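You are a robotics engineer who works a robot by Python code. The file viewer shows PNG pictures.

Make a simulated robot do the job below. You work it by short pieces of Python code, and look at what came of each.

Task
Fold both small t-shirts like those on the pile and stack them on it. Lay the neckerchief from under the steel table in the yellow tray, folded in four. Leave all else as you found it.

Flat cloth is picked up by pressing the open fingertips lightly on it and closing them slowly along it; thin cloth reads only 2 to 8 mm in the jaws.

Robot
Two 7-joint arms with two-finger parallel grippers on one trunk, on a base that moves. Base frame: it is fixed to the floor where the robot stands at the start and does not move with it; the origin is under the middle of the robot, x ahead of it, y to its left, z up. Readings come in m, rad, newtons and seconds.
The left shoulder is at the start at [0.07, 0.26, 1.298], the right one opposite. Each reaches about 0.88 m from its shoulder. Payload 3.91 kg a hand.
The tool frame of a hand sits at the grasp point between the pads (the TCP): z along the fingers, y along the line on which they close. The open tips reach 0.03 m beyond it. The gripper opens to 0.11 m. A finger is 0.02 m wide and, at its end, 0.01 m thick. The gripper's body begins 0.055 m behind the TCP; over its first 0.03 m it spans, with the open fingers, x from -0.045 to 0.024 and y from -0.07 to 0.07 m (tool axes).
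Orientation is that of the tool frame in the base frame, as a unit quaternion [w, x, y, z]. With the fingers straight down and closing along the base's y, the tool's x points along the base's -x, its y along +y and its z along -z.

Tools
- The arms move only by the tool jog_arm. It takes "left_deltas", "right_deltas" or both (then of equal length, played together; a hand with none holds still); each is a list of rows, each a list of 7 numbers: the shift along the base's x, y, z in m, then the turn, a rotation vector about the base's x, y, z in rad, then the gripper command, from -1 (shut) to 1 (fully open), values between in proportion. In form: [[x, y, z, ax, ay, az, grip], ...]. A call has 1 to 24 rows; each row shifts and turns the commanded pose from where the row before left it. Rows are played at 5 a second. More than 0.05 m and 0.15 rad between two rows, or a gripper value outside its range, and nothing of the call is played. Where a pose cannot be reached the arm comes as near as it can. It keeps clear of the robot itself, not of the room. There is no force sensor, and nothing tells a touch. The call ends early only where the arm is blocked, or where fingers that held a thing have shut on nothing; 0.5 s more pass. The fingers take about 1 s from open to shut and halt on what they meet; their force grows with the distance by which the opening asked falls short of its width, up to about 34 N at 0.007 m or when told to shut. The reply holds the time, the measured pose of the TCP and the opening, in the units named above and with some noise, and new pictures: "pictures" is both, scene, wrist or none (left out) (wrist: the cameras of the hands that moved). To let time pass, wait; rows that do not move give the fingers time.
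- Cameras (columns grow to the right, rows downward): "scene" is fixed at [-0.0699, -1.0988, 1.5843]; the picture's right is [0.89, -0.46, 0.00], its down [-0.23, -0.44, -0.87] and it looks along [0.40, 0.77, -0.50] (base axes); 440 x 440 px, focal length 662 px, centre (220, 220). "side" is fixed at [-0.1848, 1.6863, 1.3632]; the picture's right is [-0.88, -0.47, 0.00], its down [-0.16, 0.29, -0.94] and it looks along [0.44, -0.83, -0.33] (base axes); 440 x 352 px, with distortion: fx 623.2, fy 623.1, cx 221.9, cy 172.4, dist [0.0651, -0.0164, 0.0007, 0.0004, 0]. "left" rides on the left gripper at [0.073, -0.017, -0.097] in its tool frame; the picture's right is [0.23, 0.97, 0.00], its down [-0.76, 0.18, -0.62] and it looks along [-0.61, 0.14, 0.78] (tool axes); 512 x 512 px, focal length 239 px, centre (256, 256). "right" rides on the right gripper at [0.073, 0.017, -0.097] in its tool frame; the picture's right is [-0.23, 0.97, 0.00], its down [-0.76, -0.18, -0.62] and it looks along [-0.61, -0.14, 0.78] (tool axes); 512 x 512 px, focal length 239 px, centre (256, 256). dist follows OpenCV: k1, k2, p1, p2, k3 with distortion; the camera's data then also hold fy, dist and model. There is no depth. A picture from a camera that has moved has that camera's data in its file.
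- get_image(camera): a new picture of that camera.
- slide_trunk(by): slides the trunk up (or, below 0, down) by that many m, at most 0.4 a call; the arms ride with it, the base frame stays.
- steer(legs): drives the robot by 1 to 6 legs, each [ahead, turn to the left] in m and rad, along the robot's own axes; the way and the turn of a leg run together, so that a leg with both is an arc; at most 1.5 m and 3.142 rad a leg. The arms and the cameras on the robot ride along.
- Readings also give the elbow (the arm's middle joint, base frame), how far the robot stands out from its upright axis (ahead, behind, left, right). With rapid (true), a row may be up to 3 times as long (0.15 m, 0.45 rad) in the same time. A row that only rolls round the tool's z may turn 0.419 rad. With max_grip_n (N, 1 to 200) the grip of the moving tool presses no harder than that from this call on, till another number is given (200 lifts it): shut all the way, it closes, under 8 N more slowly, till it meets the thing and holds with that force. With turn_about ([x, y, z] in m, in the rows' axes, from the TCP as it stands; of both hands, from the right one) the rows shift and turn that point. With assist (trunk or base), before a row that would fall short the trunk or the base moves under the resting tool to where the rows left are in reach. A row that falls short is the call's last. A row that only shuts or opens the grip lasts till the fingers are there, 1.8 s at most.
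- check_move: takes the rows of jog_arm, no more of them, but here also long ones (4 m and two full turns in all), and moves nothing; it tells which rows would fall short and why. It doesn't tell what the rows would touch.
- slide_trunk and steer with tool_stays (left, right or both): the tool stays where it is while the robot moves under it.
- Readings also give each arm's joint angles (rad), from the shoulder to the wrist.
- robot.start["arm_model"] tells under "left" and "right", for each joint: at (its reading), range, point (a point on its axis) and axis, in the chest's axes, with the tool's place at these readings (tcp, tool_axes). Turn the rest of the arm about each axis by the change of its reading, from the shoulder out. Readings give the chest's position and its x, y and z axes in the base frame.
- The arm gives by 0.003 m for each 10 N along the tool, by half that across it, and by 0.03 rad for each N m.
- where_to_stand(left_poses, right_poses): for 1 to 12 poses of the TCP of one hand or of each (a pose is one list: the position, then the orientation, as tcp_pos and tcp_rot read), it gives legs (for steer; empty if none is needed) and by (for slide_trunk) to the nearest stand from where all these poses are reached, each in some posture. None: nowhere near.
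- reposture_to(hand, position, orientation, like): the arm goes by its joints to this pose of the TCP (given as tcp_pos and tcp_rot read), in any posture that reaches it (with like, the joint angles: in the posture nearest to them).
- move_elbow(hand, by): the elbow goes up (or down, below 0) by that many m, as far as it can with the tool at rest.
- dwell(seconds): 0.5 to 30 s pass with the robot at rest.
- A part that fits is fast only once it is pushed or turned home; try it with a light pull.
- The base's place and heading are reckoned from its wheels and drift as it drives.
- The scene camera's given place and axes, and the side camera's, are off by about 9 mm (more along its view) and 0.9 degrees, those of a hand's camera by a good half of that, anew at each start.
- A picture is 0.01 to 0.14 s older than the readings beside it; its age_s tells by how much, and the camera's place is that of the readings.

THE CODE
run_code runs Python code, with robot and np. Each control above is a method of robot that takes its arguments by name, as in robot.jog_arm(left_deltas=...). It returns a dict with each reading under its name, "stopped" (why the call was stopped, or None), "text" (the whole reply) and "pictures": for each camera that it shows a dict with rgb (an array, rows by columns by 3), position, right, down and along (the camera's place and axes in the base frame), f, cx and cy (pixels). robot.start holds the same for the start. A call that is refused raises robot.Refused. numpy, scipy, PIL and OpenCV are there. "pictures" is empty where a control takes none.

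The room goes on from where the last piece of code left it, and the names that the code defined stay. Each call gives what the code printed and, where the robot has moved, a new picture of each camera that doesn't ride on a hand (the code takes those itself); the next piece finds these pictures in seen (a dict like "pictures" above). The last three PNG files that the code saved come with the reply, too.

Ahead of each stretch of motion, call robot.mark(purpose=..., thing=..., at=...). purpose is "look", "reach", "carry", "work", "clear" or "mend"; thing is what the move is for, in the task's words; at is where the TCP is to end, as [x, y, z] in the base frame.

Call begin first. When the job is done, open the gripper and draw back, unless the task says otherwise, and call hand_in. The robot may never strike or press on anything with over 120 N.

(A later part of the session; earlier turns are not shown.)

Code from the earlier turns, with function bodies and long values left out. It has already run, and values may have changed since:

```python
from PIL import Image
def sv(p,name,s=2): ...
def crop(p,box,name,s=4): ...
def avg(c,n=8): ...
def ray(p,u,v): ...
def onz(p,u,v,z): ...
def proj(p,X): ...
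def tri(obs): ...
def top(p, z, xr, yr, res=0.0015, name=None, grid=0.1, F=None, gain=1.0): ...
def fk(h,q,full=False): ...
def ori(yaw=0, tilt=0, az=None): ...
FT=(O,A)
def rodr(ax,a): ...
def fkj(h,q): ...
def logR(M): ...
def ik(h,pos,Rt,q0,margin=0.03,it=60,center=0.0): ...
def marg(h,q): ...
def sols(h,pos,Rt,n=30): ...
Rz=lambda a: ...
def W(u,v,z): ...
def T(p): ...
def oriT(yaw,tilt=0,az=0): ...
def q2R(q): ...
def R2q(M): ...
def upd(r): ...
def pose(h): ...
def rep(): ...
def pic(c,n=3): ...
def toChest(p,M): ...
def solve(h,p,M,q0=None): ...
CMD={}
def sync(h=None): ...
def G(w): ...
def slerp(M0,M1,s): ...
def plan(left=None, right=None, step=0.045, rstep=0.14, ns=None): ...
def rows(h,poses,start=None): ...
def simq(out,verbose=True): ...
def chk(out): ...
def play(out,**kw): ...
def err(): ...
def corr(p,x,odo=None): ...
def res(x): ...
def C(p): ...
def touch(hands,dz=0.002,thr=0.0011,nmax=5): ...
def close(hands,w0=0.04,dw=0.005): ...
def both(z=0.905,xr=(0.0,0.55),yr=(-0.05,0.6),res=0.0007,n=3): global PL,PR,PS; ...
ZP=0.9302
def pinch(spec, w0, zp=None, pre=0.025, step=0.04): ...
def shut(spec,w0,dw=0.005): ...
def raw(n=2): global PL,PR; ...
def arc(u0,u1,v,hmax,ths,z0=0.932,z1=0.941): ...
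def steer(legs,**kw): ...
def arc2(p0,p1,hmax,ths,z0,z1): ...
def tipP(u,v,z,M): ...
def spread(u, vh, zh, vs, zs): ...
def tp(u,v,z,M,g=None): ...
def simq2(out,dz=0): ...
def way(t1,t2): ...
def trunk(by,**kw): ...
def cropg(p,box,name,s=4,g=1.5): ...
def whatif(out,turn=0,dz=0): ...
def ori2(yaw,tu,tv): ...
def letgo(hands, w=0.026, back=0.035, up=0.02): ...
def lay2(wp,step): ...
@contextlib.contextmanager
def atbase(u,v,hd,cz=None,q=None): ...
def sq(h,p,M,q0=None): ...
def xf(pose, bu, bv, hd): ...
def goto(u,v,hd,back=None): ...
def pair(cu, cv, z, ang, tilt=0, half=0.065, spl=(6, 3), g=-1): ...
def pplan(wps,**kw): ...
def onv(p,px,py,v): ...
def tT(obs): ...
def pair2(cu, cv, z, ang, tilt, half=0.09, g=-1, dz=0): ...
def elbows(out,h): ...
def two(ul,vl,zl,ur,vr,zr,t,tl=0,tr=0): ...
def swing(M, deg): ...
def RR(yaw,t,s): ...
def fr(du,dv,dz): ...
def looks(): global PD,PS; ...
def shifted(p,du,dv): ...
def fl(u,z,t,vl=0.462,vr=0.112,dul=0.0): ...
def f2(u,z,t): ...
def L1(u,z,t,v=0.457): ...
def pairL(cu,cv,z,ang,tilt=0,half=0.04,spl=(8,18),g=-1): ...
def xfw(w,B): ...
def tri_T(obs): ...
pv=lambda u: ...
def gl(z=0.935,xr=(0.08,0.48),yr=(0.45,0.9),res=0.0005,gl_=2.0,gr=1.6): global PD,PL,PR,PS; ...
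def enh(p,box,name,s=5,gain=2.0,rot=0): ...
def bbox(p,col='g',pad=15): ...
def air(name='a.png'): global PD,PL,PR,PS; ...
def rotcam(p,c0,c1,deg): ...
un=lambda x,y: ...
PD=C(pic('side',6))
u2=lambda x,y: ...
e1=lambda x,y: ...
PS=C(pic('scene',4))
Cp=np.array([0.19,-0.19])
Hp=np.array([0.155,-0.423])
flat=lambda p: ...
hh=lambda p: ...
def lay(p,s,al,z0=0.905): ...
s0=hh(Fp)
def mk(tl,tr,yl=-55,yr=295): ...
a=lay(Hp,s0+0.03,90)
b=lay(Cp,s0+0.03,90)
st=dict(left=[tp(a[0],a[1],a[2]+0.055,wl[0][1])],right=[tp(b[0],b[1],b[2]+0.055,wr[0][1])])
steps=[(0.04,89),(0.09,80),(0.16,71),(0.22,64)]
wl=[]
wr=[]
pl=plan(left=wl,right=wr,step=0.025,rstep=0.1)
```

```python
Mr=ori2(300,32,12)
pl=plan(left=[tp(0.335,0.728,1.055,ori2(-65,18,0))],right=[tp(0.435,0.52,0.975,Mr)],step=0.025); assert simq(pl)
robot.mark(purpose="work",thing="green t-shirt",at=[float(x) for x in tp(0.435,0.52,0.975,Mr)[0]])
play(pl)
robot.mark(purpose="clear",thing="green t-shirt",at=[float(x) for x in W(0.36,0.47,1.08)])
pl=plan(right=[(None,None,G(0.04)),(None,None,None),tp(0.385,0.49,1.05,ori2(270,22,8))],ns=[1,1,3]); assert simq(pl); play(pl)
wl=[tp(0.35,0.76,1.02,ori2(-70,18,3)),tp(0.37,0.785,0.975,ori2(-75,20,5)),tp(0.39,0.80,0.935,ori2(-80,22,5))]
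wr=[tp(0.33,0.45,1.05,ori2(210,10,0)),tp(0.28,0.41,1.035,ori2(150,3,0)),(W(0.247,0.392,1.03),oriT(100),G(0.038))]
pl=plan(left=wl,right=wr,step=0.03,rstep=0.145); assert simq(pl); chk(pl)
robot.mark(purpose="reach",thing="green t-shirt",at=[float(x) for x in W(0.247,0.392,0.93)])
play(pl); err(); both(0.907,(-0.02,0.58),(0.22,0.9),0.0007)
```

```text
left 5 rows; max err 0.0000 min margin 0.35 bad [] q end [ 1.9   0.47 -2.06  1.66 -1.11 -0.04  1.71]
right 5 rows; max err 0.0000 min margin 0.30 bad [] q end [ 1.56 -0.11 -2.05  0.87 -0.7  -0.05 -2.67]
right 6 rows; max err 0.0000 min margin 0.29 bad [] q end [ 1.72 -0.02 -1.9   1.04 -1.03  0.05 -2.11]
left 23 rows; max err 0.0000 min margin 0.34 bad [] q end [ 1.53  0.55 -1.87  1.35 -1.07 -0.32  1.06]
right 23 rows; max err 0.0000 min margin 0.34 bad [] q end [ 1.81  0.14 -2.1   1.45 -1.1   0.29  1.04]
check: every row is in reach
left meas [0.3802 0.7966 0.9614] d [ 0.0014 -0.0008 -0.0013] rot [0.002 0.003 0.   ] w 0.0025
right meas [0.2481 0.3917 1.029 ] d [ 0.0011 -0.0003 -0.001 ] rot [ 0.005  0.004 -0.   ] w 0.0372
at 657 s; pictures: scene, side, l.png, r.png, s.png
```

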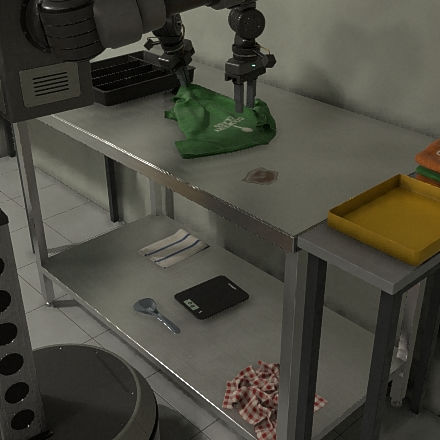

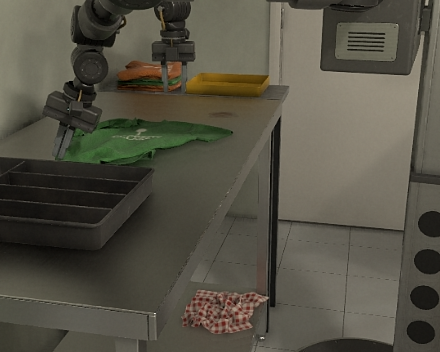

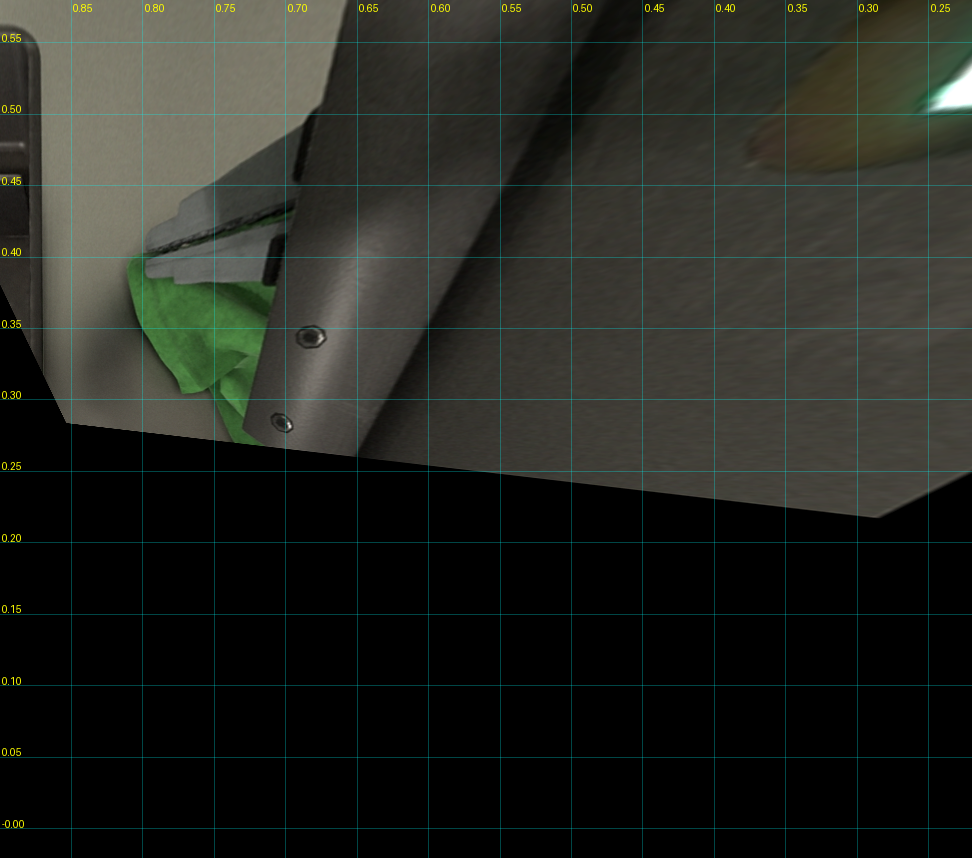

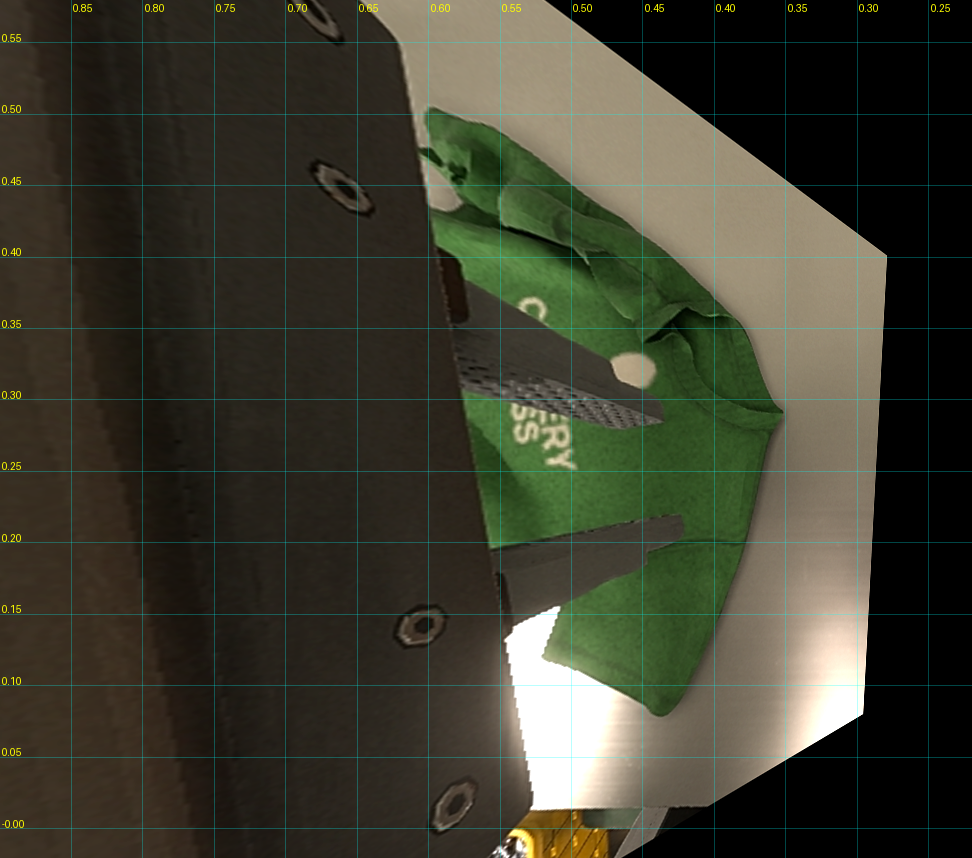

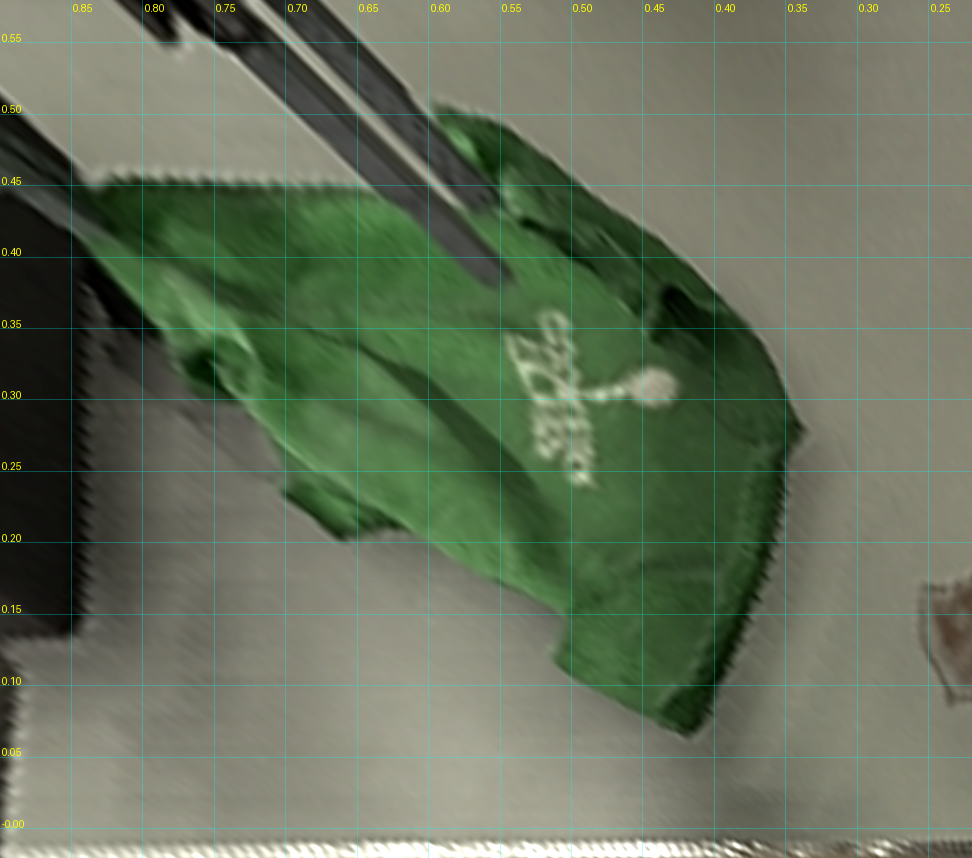

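```python
robot.mark(purpose="clear",thing="green t-shirt",at=[float(x) for x in W(0.375,0.80,1.02)])
pl=plan(left=[(None,None,G(0.03)),(None,None,None),tp(0.375,0.80,0.995,ori2(-80,16,3))],ns=[1,1,2]); play(pl)
robot.mark(purpose="reach",thing="green t-shirt",at=[float(x) for x in W(0.22,0.69,0.932)])
pl=plan(left=[(W(0.23,0.70,1.05),oriT(-75),G(0.05))],step=0.035); assert simq(pl); play(pl); err()
PL=C(pic('left',8)); top(PL,0.91,(0.1,0.48),(0.52,0.88),res=0.0004,F=FT,grid=0.05,name='l.png',gain=2.0); enh(PL,(130,60,470,310),'e.png',4,rot=90)
PD=C(pic('side',6)); crop({'rgb':np.clip(PD['rgb']*1.8,0,255).astype(np.uint8)},(50,100,210,180),'d.png',7)
```

```text
left 5 rows; max err 0.0000 min margin 0.33 bad [] q end [ 1.89  0.41 -2.11  1.79 -1.11  0.2   1.71]
left meas [0.2316 0.6997 1.0492] d [ 0.0016 -0.0003 -0.0008] rot [-0.003  0.006 -0.003] w 0.0496
right meas [0.2479 0.3919 1.0291] d [ 0.0009 -0.0001 -0.0009] rot [ 0.002  0.003 -0.   ] w 0.0372
at 661 s; pictures: scene, side, l.png, e.png, d.png
```

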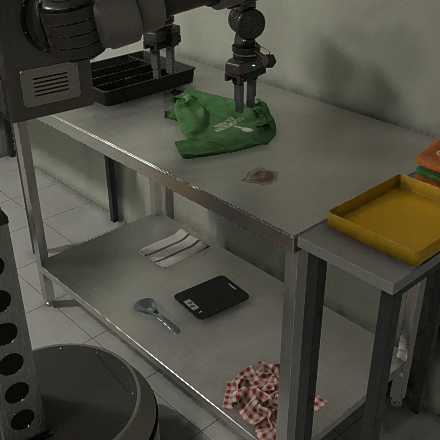

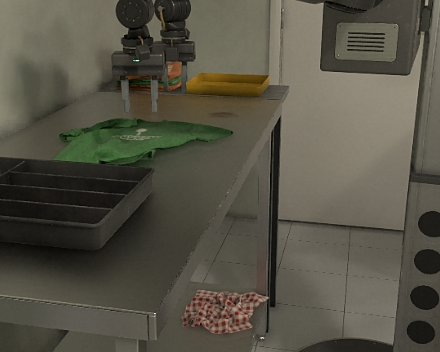

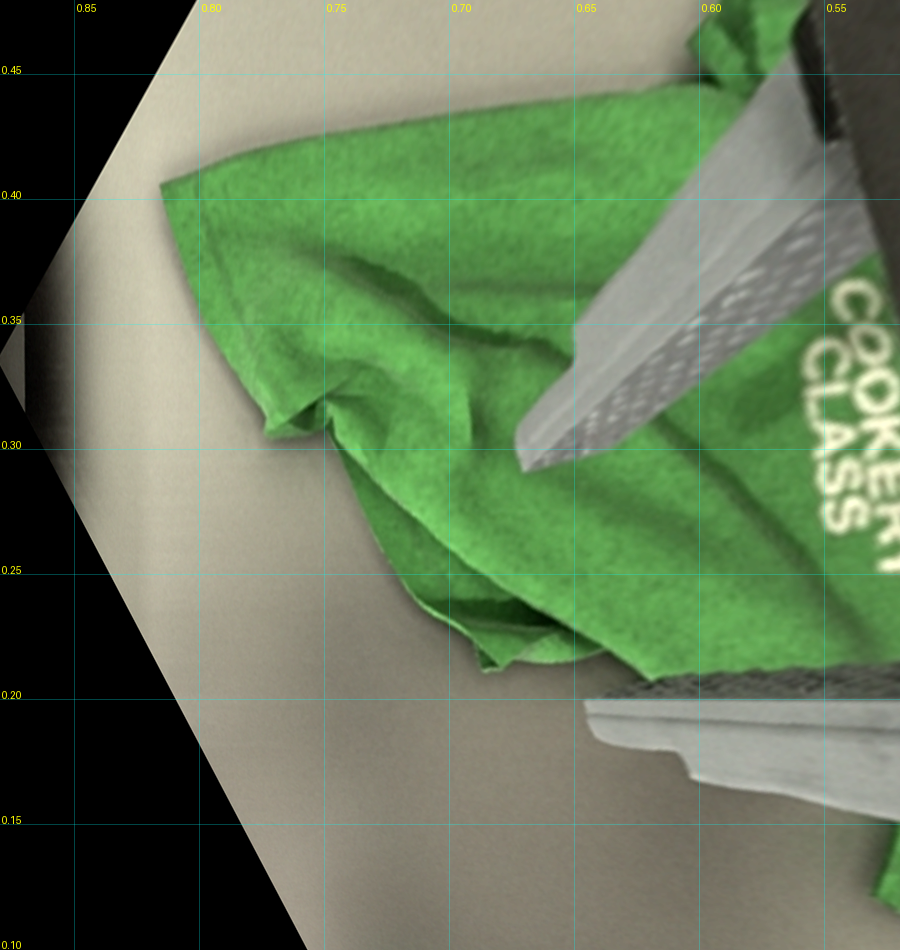

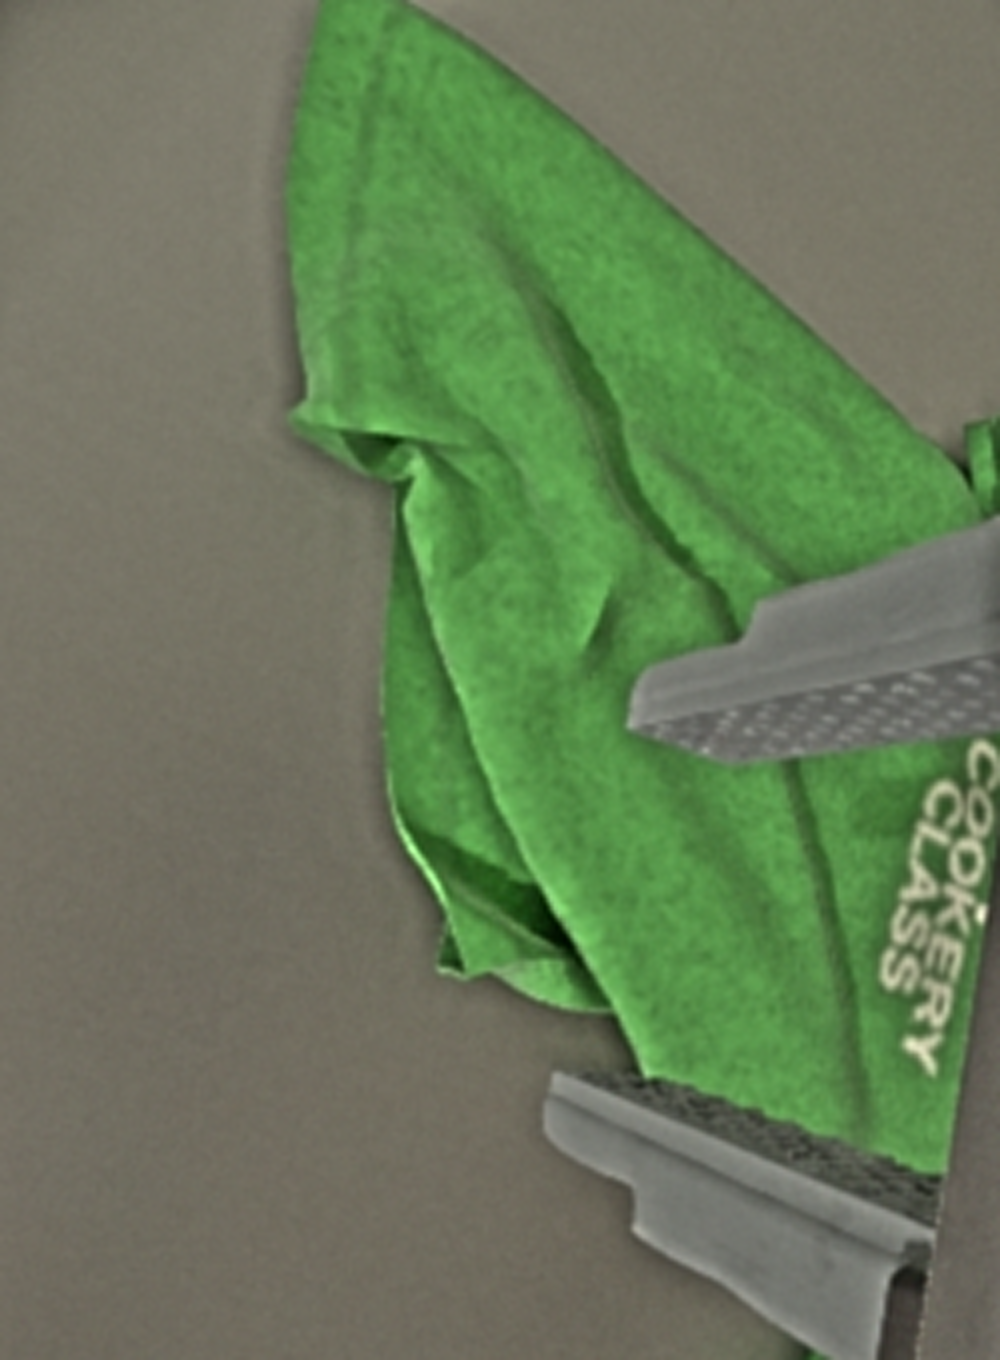

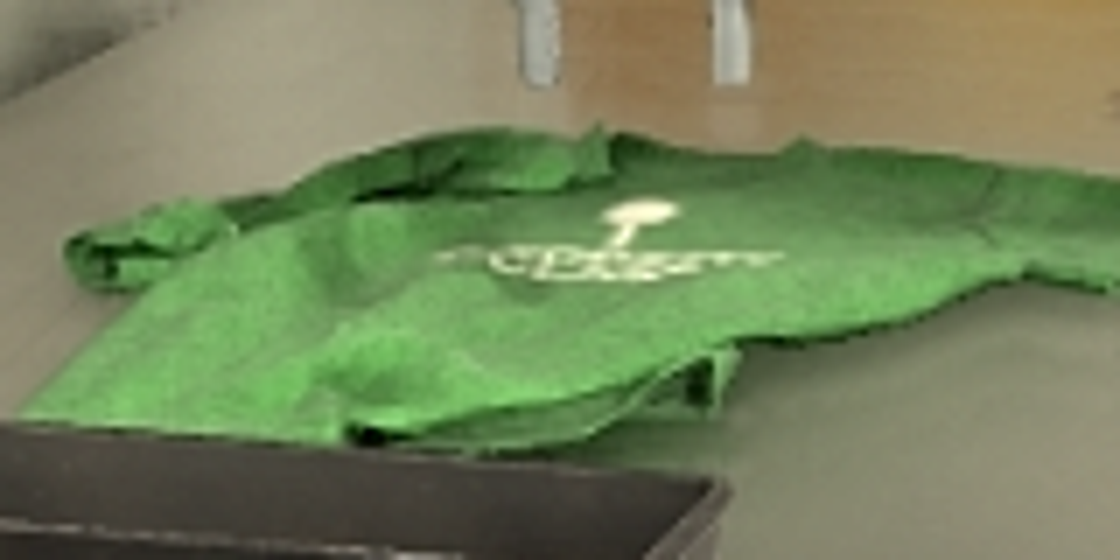

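```python
print(ZP)
robot.mark(purpose="reach",thing="green t-shirt",at=[float(x) for x in W(0.258,0.395,0.93)])
Rr=oriT(100); Rl=oriT(-110); cl=(0.2185,0.688); cr=(0.2575,0.395)
pl=plan(left=[(W(*cl,0.975),Rl,G(0.027)),(W(*cl,0.937),None,None),(W(*cl,0.9312),None,None),(None,None,None)],
        right=[(W(*cr,0.965),Rr,G(0.038)),(W(*cr,ZP+0.005),None,None),(W(*cr,ZP),None,None),(None,None,None)],step=[0.035,0.013,0.006,1])
assert simq(pl); play(pl); err(); raw()
```

```text
0.9302
left 10 rows; max err 0.0000 min margin 0.35 bad [] q end [ 1.6   0.38 -2.06  1.68 -1.09 -0.02  1.04]
right 10 rows; max err 0.0000 min margin 0.35 bad [] q end [ 1.57  0.1  -2.05  1.24 -1.11  0.15  0.9 ]
left meas [0.2193 0.6873 0.9322] d [ 0.0008 -0.0007  0.001 ] rot [0.    0.003 0.001] w 0.0266
right meas [0.2577 0.3945 0.9322] d [ 0.0002 -0.0005  0.002 ] rot [ 0.006  0.001 -0.   ] w 0.0372
at 663 s; pictures: scene, side, lr.png
```

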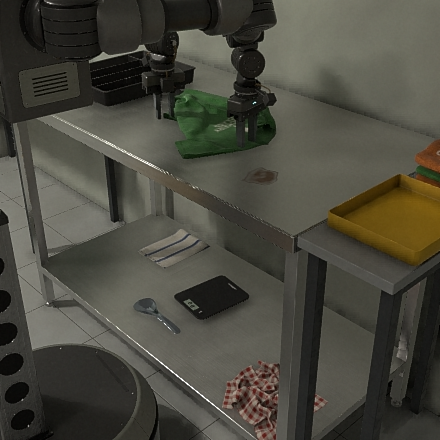

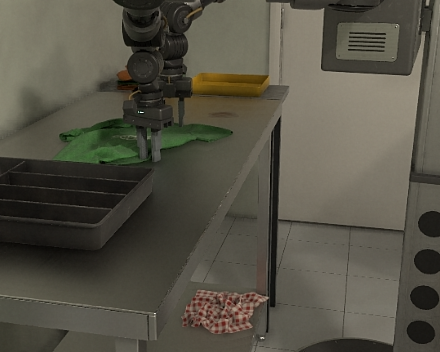

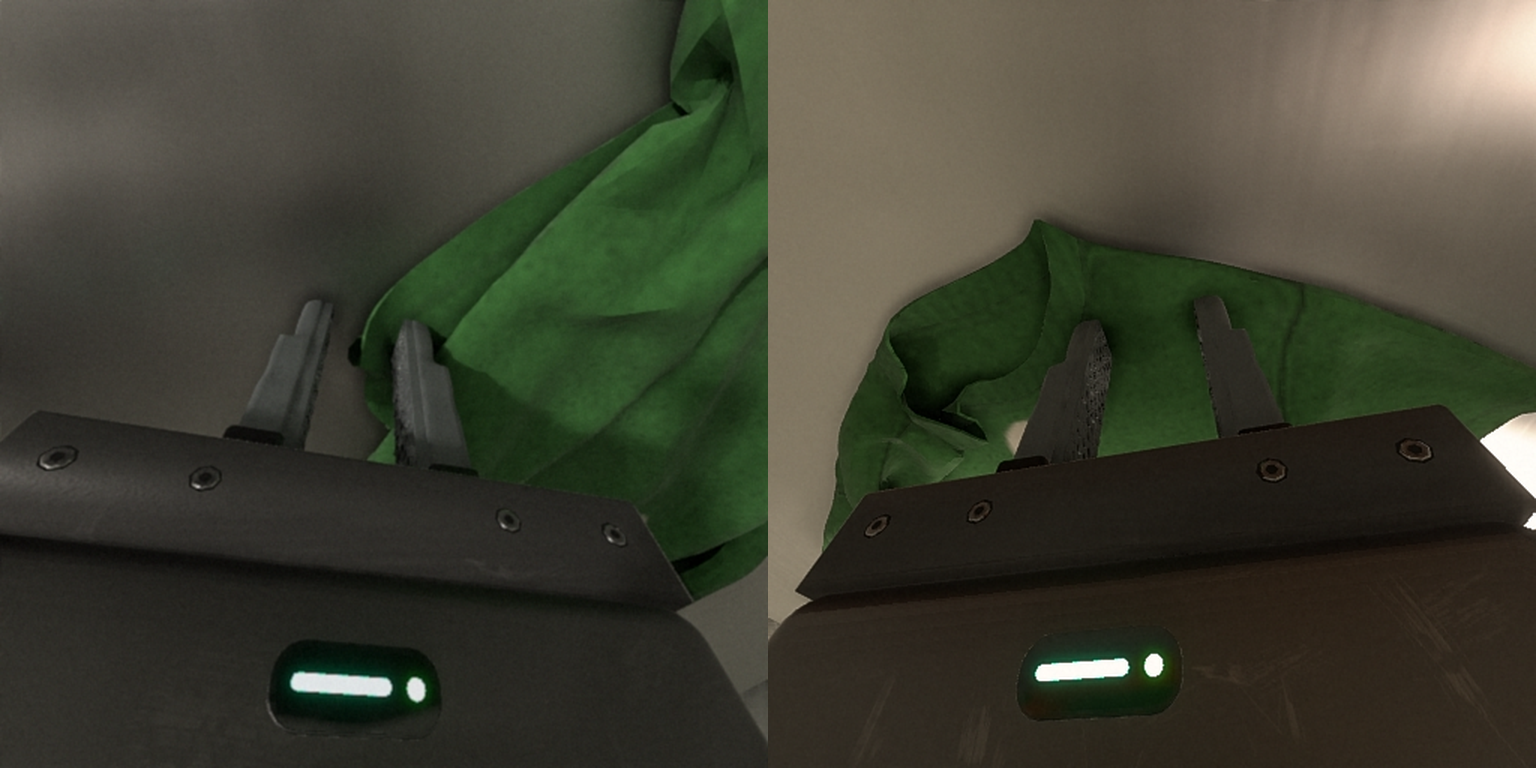

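```python
wsr=[0.033,0.028,0.023,0.018,0.013,0,0]; wsl=[0.024,0.021,0.018,0.015,0.012,0,0]
play({'left':[(CMD['left'][0],CMD['left'][1],G(w)) for w in wsl],'right':[(CMD['right'][0],CMD['right'][1],G(w)) for w in wsr]}); err(); raw()
```

```text
left meas [0.2198 0.6869 0.9322] d [ 0.0013 -0.0011  0.001 ] rot [ 0.006 -0.    -0.004] w 0.0025
right meas [0.2581 0.395  0.9324] d [0.0006 0.     0.0022] rot [ 0.006  0.001 -0.   ] w 0.0045
at 670 s; pictures: scene, side, lr.png
```

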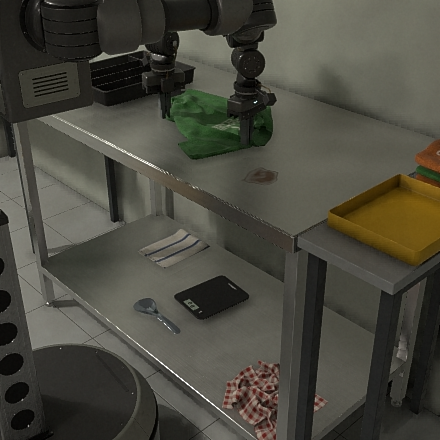

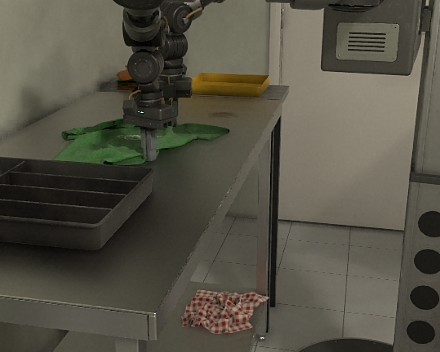

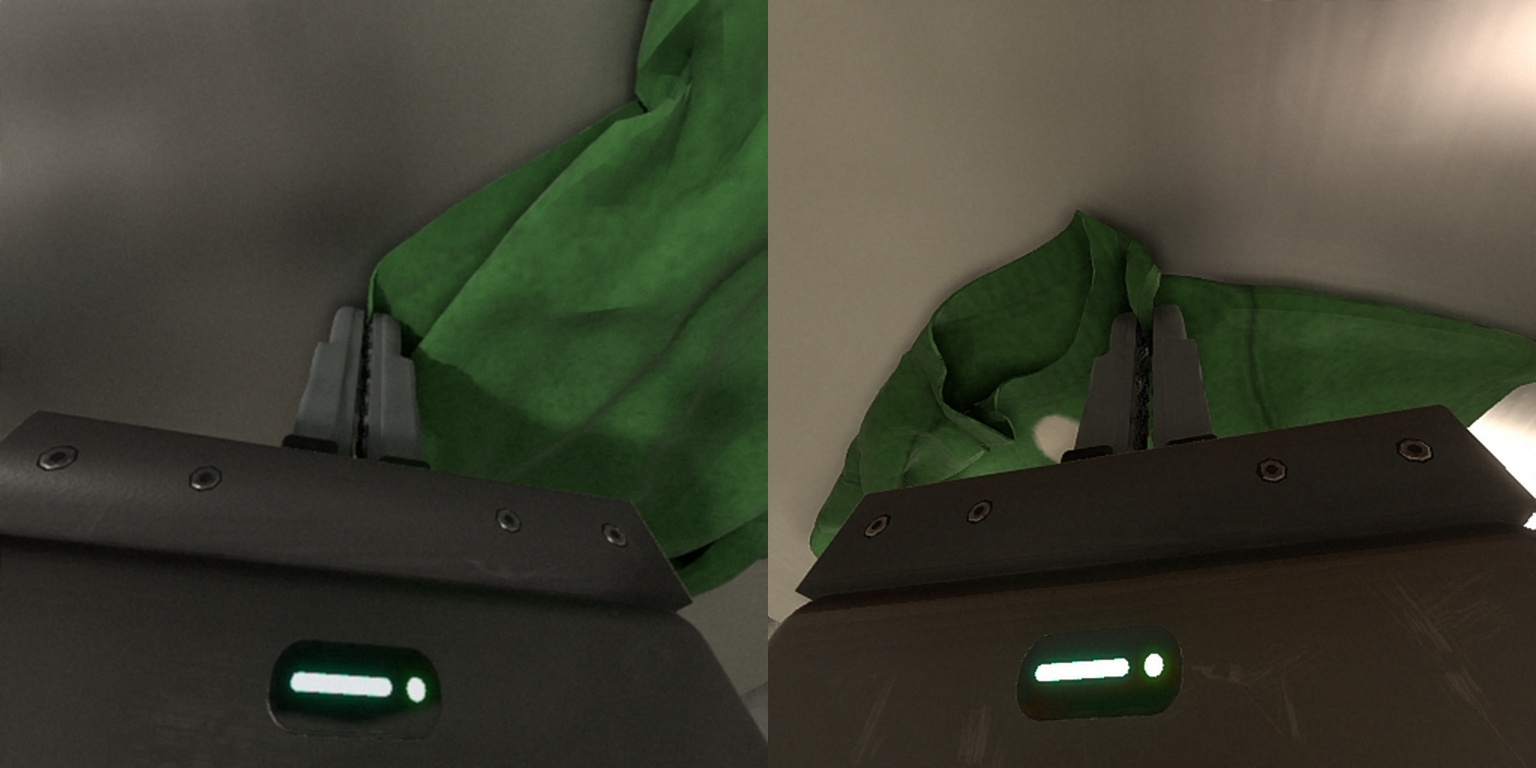

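```python
robot.mark(purpose="work",thing="green t-shirt",at=[float(x) for x in W(0.098,0.742,0.94)])
pl=plan(left=[(W(0.205,0.705,0.95),oriT(-102),None),(W(0.15,0.752,0.965),oriT(-85),None),(W(0.098,0.743,0.945),oriT(-77),None)],step=0.018); assert simq(pl); play(pl); err()
both(0.907,(-0.02,0.58),(0.22,0.9),0.0007); PD=C(pic('side',6)); crop({'rgb':np.clip(PD['rgb']*1.8,0,255).astype(np.uint8)},(50,100,250,190),'d.png',6); raw()
```

```text
left 11 rows; max err 0.0000 min margin 0.31 bad [] q end [ 1.64  0.55 -2.12  2.2  -1.11 -0.25  1.9 ]
left meas [0.0987 0.7421 0.9445] d [ 0.0007 -0.0009 -0.0005] rot [ 0.001  0.002 -0.009] w 0.0022
right meas [0.2584 0.3953 0.9323] d [0.0009 0.0003 0.0021] rot [0.007 0.003 0.001] w 0.0045
at 674 s; pictures: scene, side, s.png, d.png, lr.png
```

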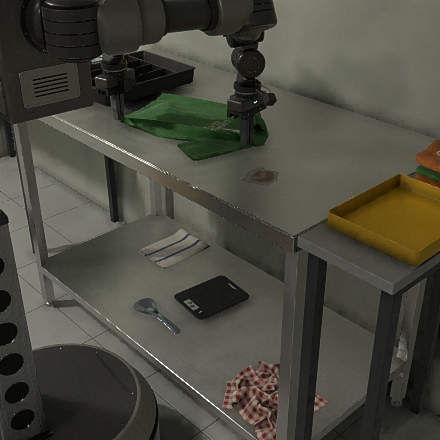

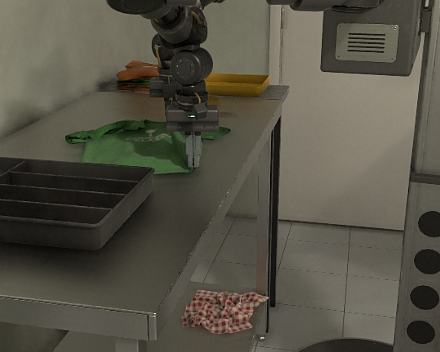

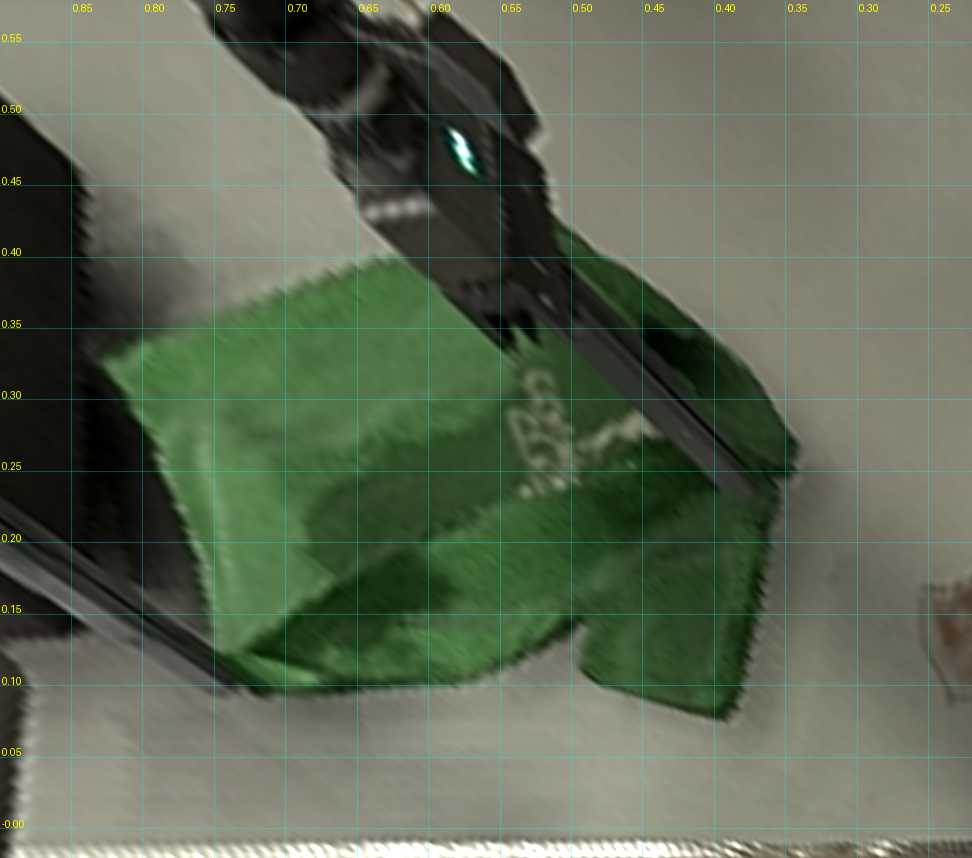

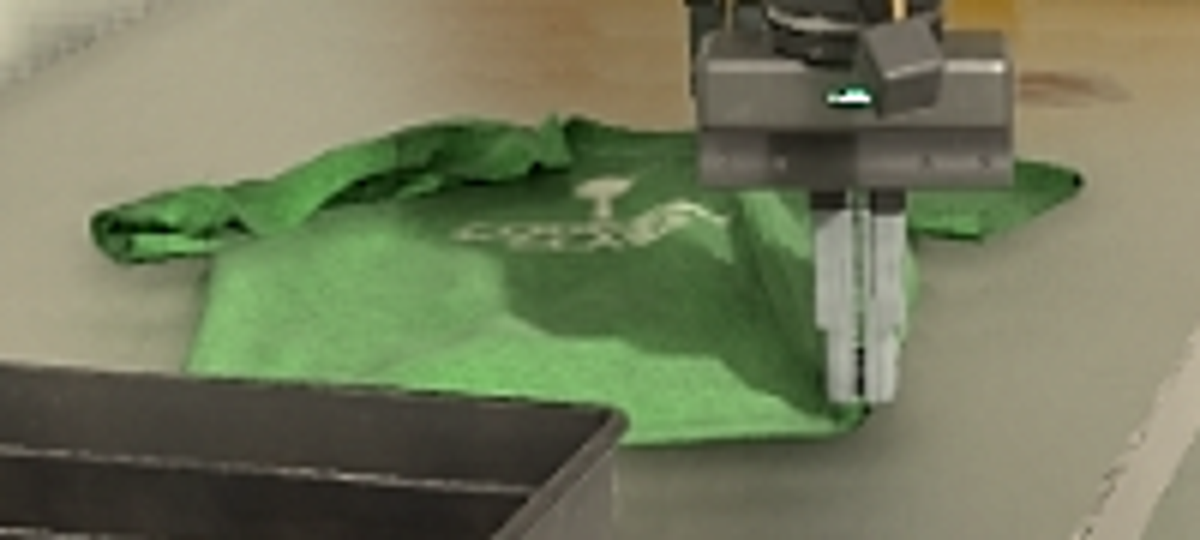

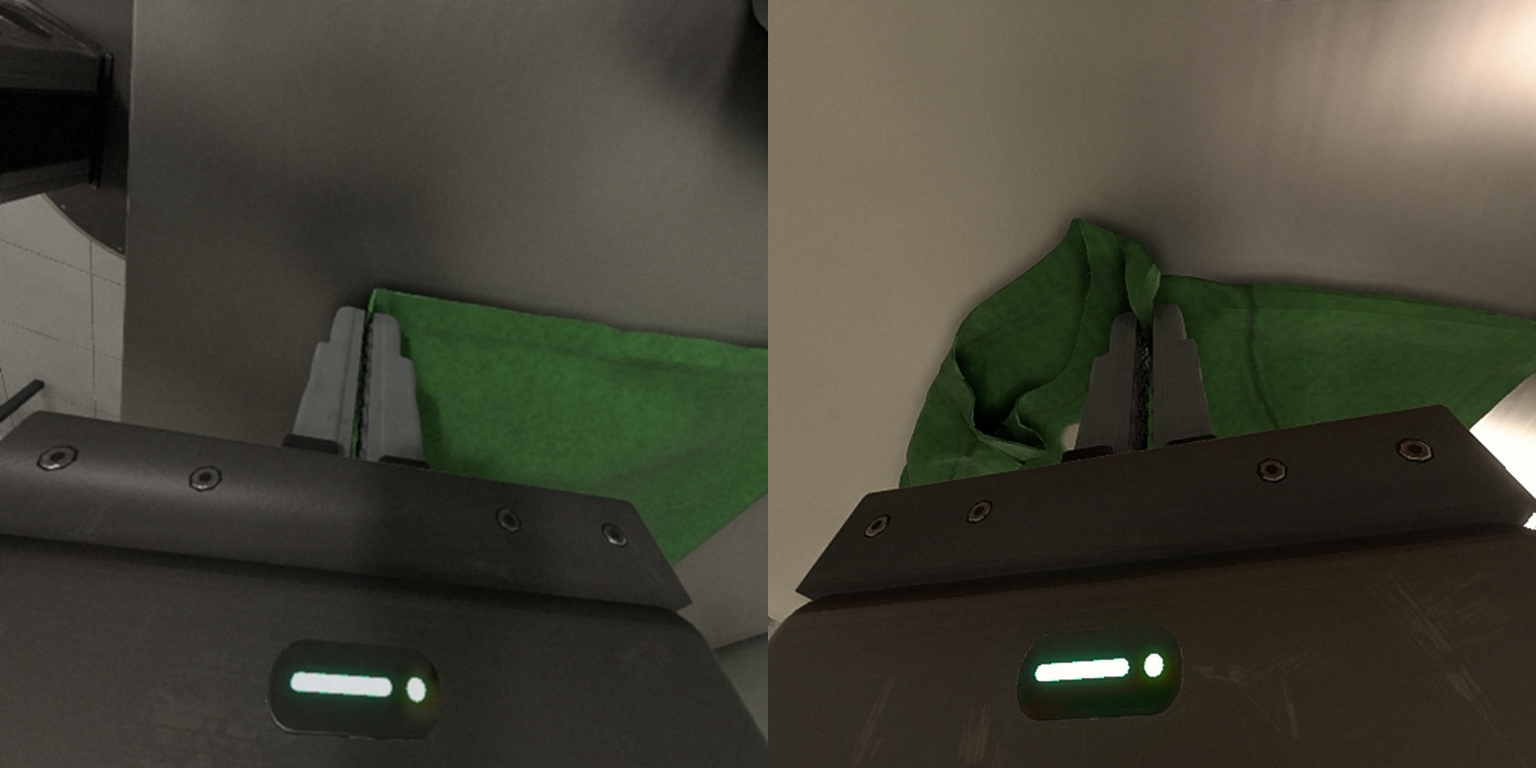

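```python
robot.mark(purpose="work",thing="green t-shirt",at=[float(x) for x in W(0.135,0.735,1.05)])
pl=plan(left=[(W(0.135,0.735,1.05),oriT(-75),None)],step=0.025); assert simq(pl); play(pl); err()
PD=C(pic('side',8)); crop({'rgb':np.clip(PD['rgb']*1.9,0,255).astype(np.uint8)},(60,90,240,190),'d.png',7)
PS=C(pic('scene',6)); crop({'rgb':np.clip(PS['rgb']*2.2,0,255).astype(np.uint8)},(100,60,290,180),'s.png',6)
PL=C(pic('left',6)); Image.fromarray(np.clip(PL['rgb']*1.9,0,255).astype(np.uint8)).crop((112,40,512,340)).resize((1200,900),Image.LANCZOS).save('l.png')
```

```text
left 5 rows; max err 0.0000 min margin 0.29 bad [] q end [ 1.94  0.54 -2.11  2.21 -1.12  0.06  1.95]
left meas [0.1358 0.7347 1.0483] d [ 0.0008 -0.0003 -0.0017] rot [ 0.003  0.005 -0.   ] w 0.0022
right meas [0.2582 0.3952 0.9324] d [0.0007 0.0002 0.0022] rot [ 0.007  0.    -0.   ] w 0.0045
at 676 s; pictures: scene, side, d.png, s.png, l.png
```

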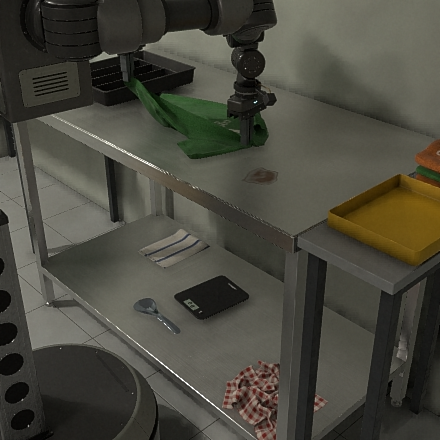

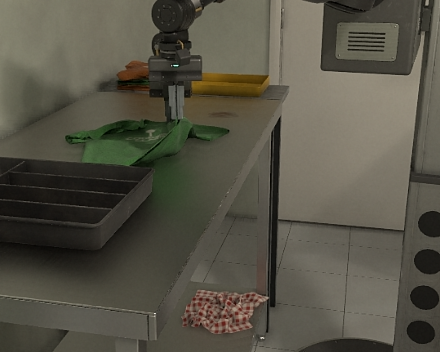

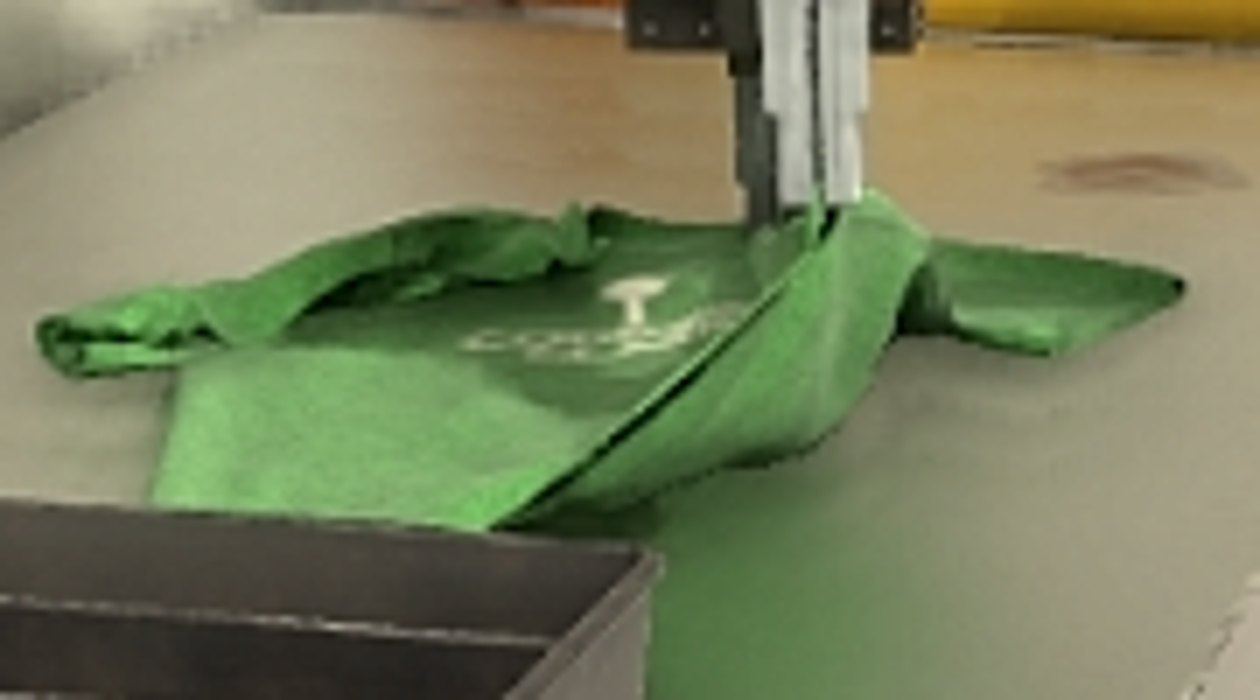

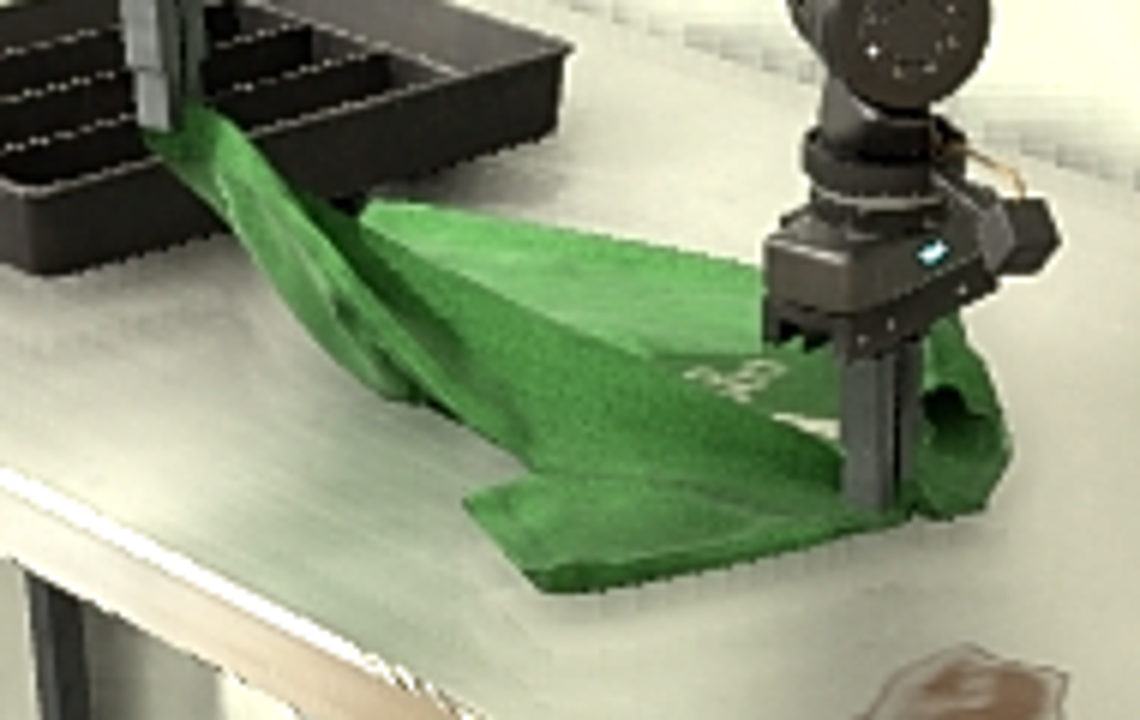

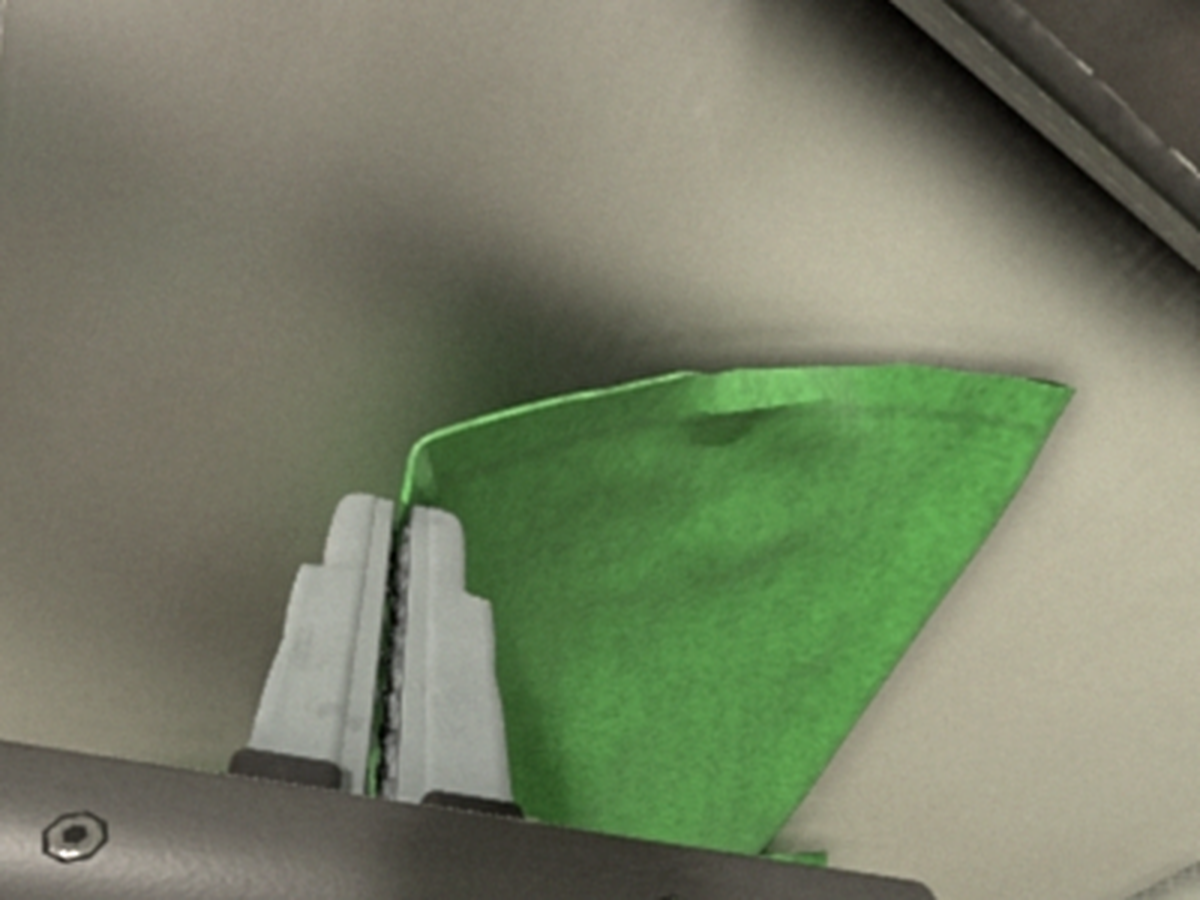

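```python
fc=T(onz(PL,112+1074/3,40+388/3,0.905)); mid=T(onz(PL,112+830/3,40+366/3,0.908)); print(fc.round(3),mid.round(3),np.linalg.norm(fc-mid)+np.linalg.norm(mid-np.array([0.135,0.755,1.03])))
pl=plan(left=[(W(0.108,0.742,0.975),ori2(-75,-8,0),None),(W(0.098,0.742,0.937),ori2(-75,-12,0),None)],step=0.022); print(simq(pl))
pl=plan(left=[(W(0.108,0.742,0.975),oriT(-75),None),(W(0.094,0.741,0.938),oriT(-75),None)],step=0.022); assert simq(pl)
robot.mark(purpose="work",thing="green t-shirt",at=[float(x) for x in W(0.094,0.741,0.938)])
play(pl)
robot.mark(purpose="reach",thing="green t-shirt",at=[float(x) for x in W(0.15,0.755,0.93)])
pl=plan(left=[(W(0.085,0.739,0.94),None,G(0.03)),(None,None,None),(W(0.085,0.739,0.985),None,None),(W(0.145,0.75,1.03),oriT(-72),G(0.038))],ns=[1,1,2,2]); assert simq(pl); play(pl); err()
both(0.906,(-0.02,0.5),(0.3,0.9),0.0006); PD=C(pic('side',8)); crop({'rgb':np.clip(PD['rgb']*1.9,0,255).astype(np.uint8)},(60,90,240,190),'d.png',7); Image.open('l.png').save('l2.png'); Image.open('s.png').save('s2.png')
```

```text
[0.328 0.833 0.905] [0.25  0.801 0.908] 0.25846886041633405
left 6 rows; max err 0.0000 min margin 0.32 bad [] q end [ 1.61  0.55 -2.1   2.04 -1.1   0.02  1.8 ]
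True
left 6 rows; max err 0.0000 min margin 0.29 bad [] q end [ 1.61  0.54 -2.12  2.2  -1.11 -0.27  1.95]
left 6 rows; max err 0.0000 min margin 0.20 bad [] q end [ 1.88  0.58 -2.12  2.16 -1.12  0.02  1.92]
left meas [0.1459 0.7496 1.0288] d [ 0.0009 -0.0004 -0.0012] rot [-0.002  0.001 -0.004] w 0.0384
right meas [0.2582 0.3951 0.9324] d [0.0007 0.0001 0.0022] rot [ 0.007  0.    -0.   ] w 0.0045
at 680 s; pictures: scene, side, d.png, l2.png, s2.png
```

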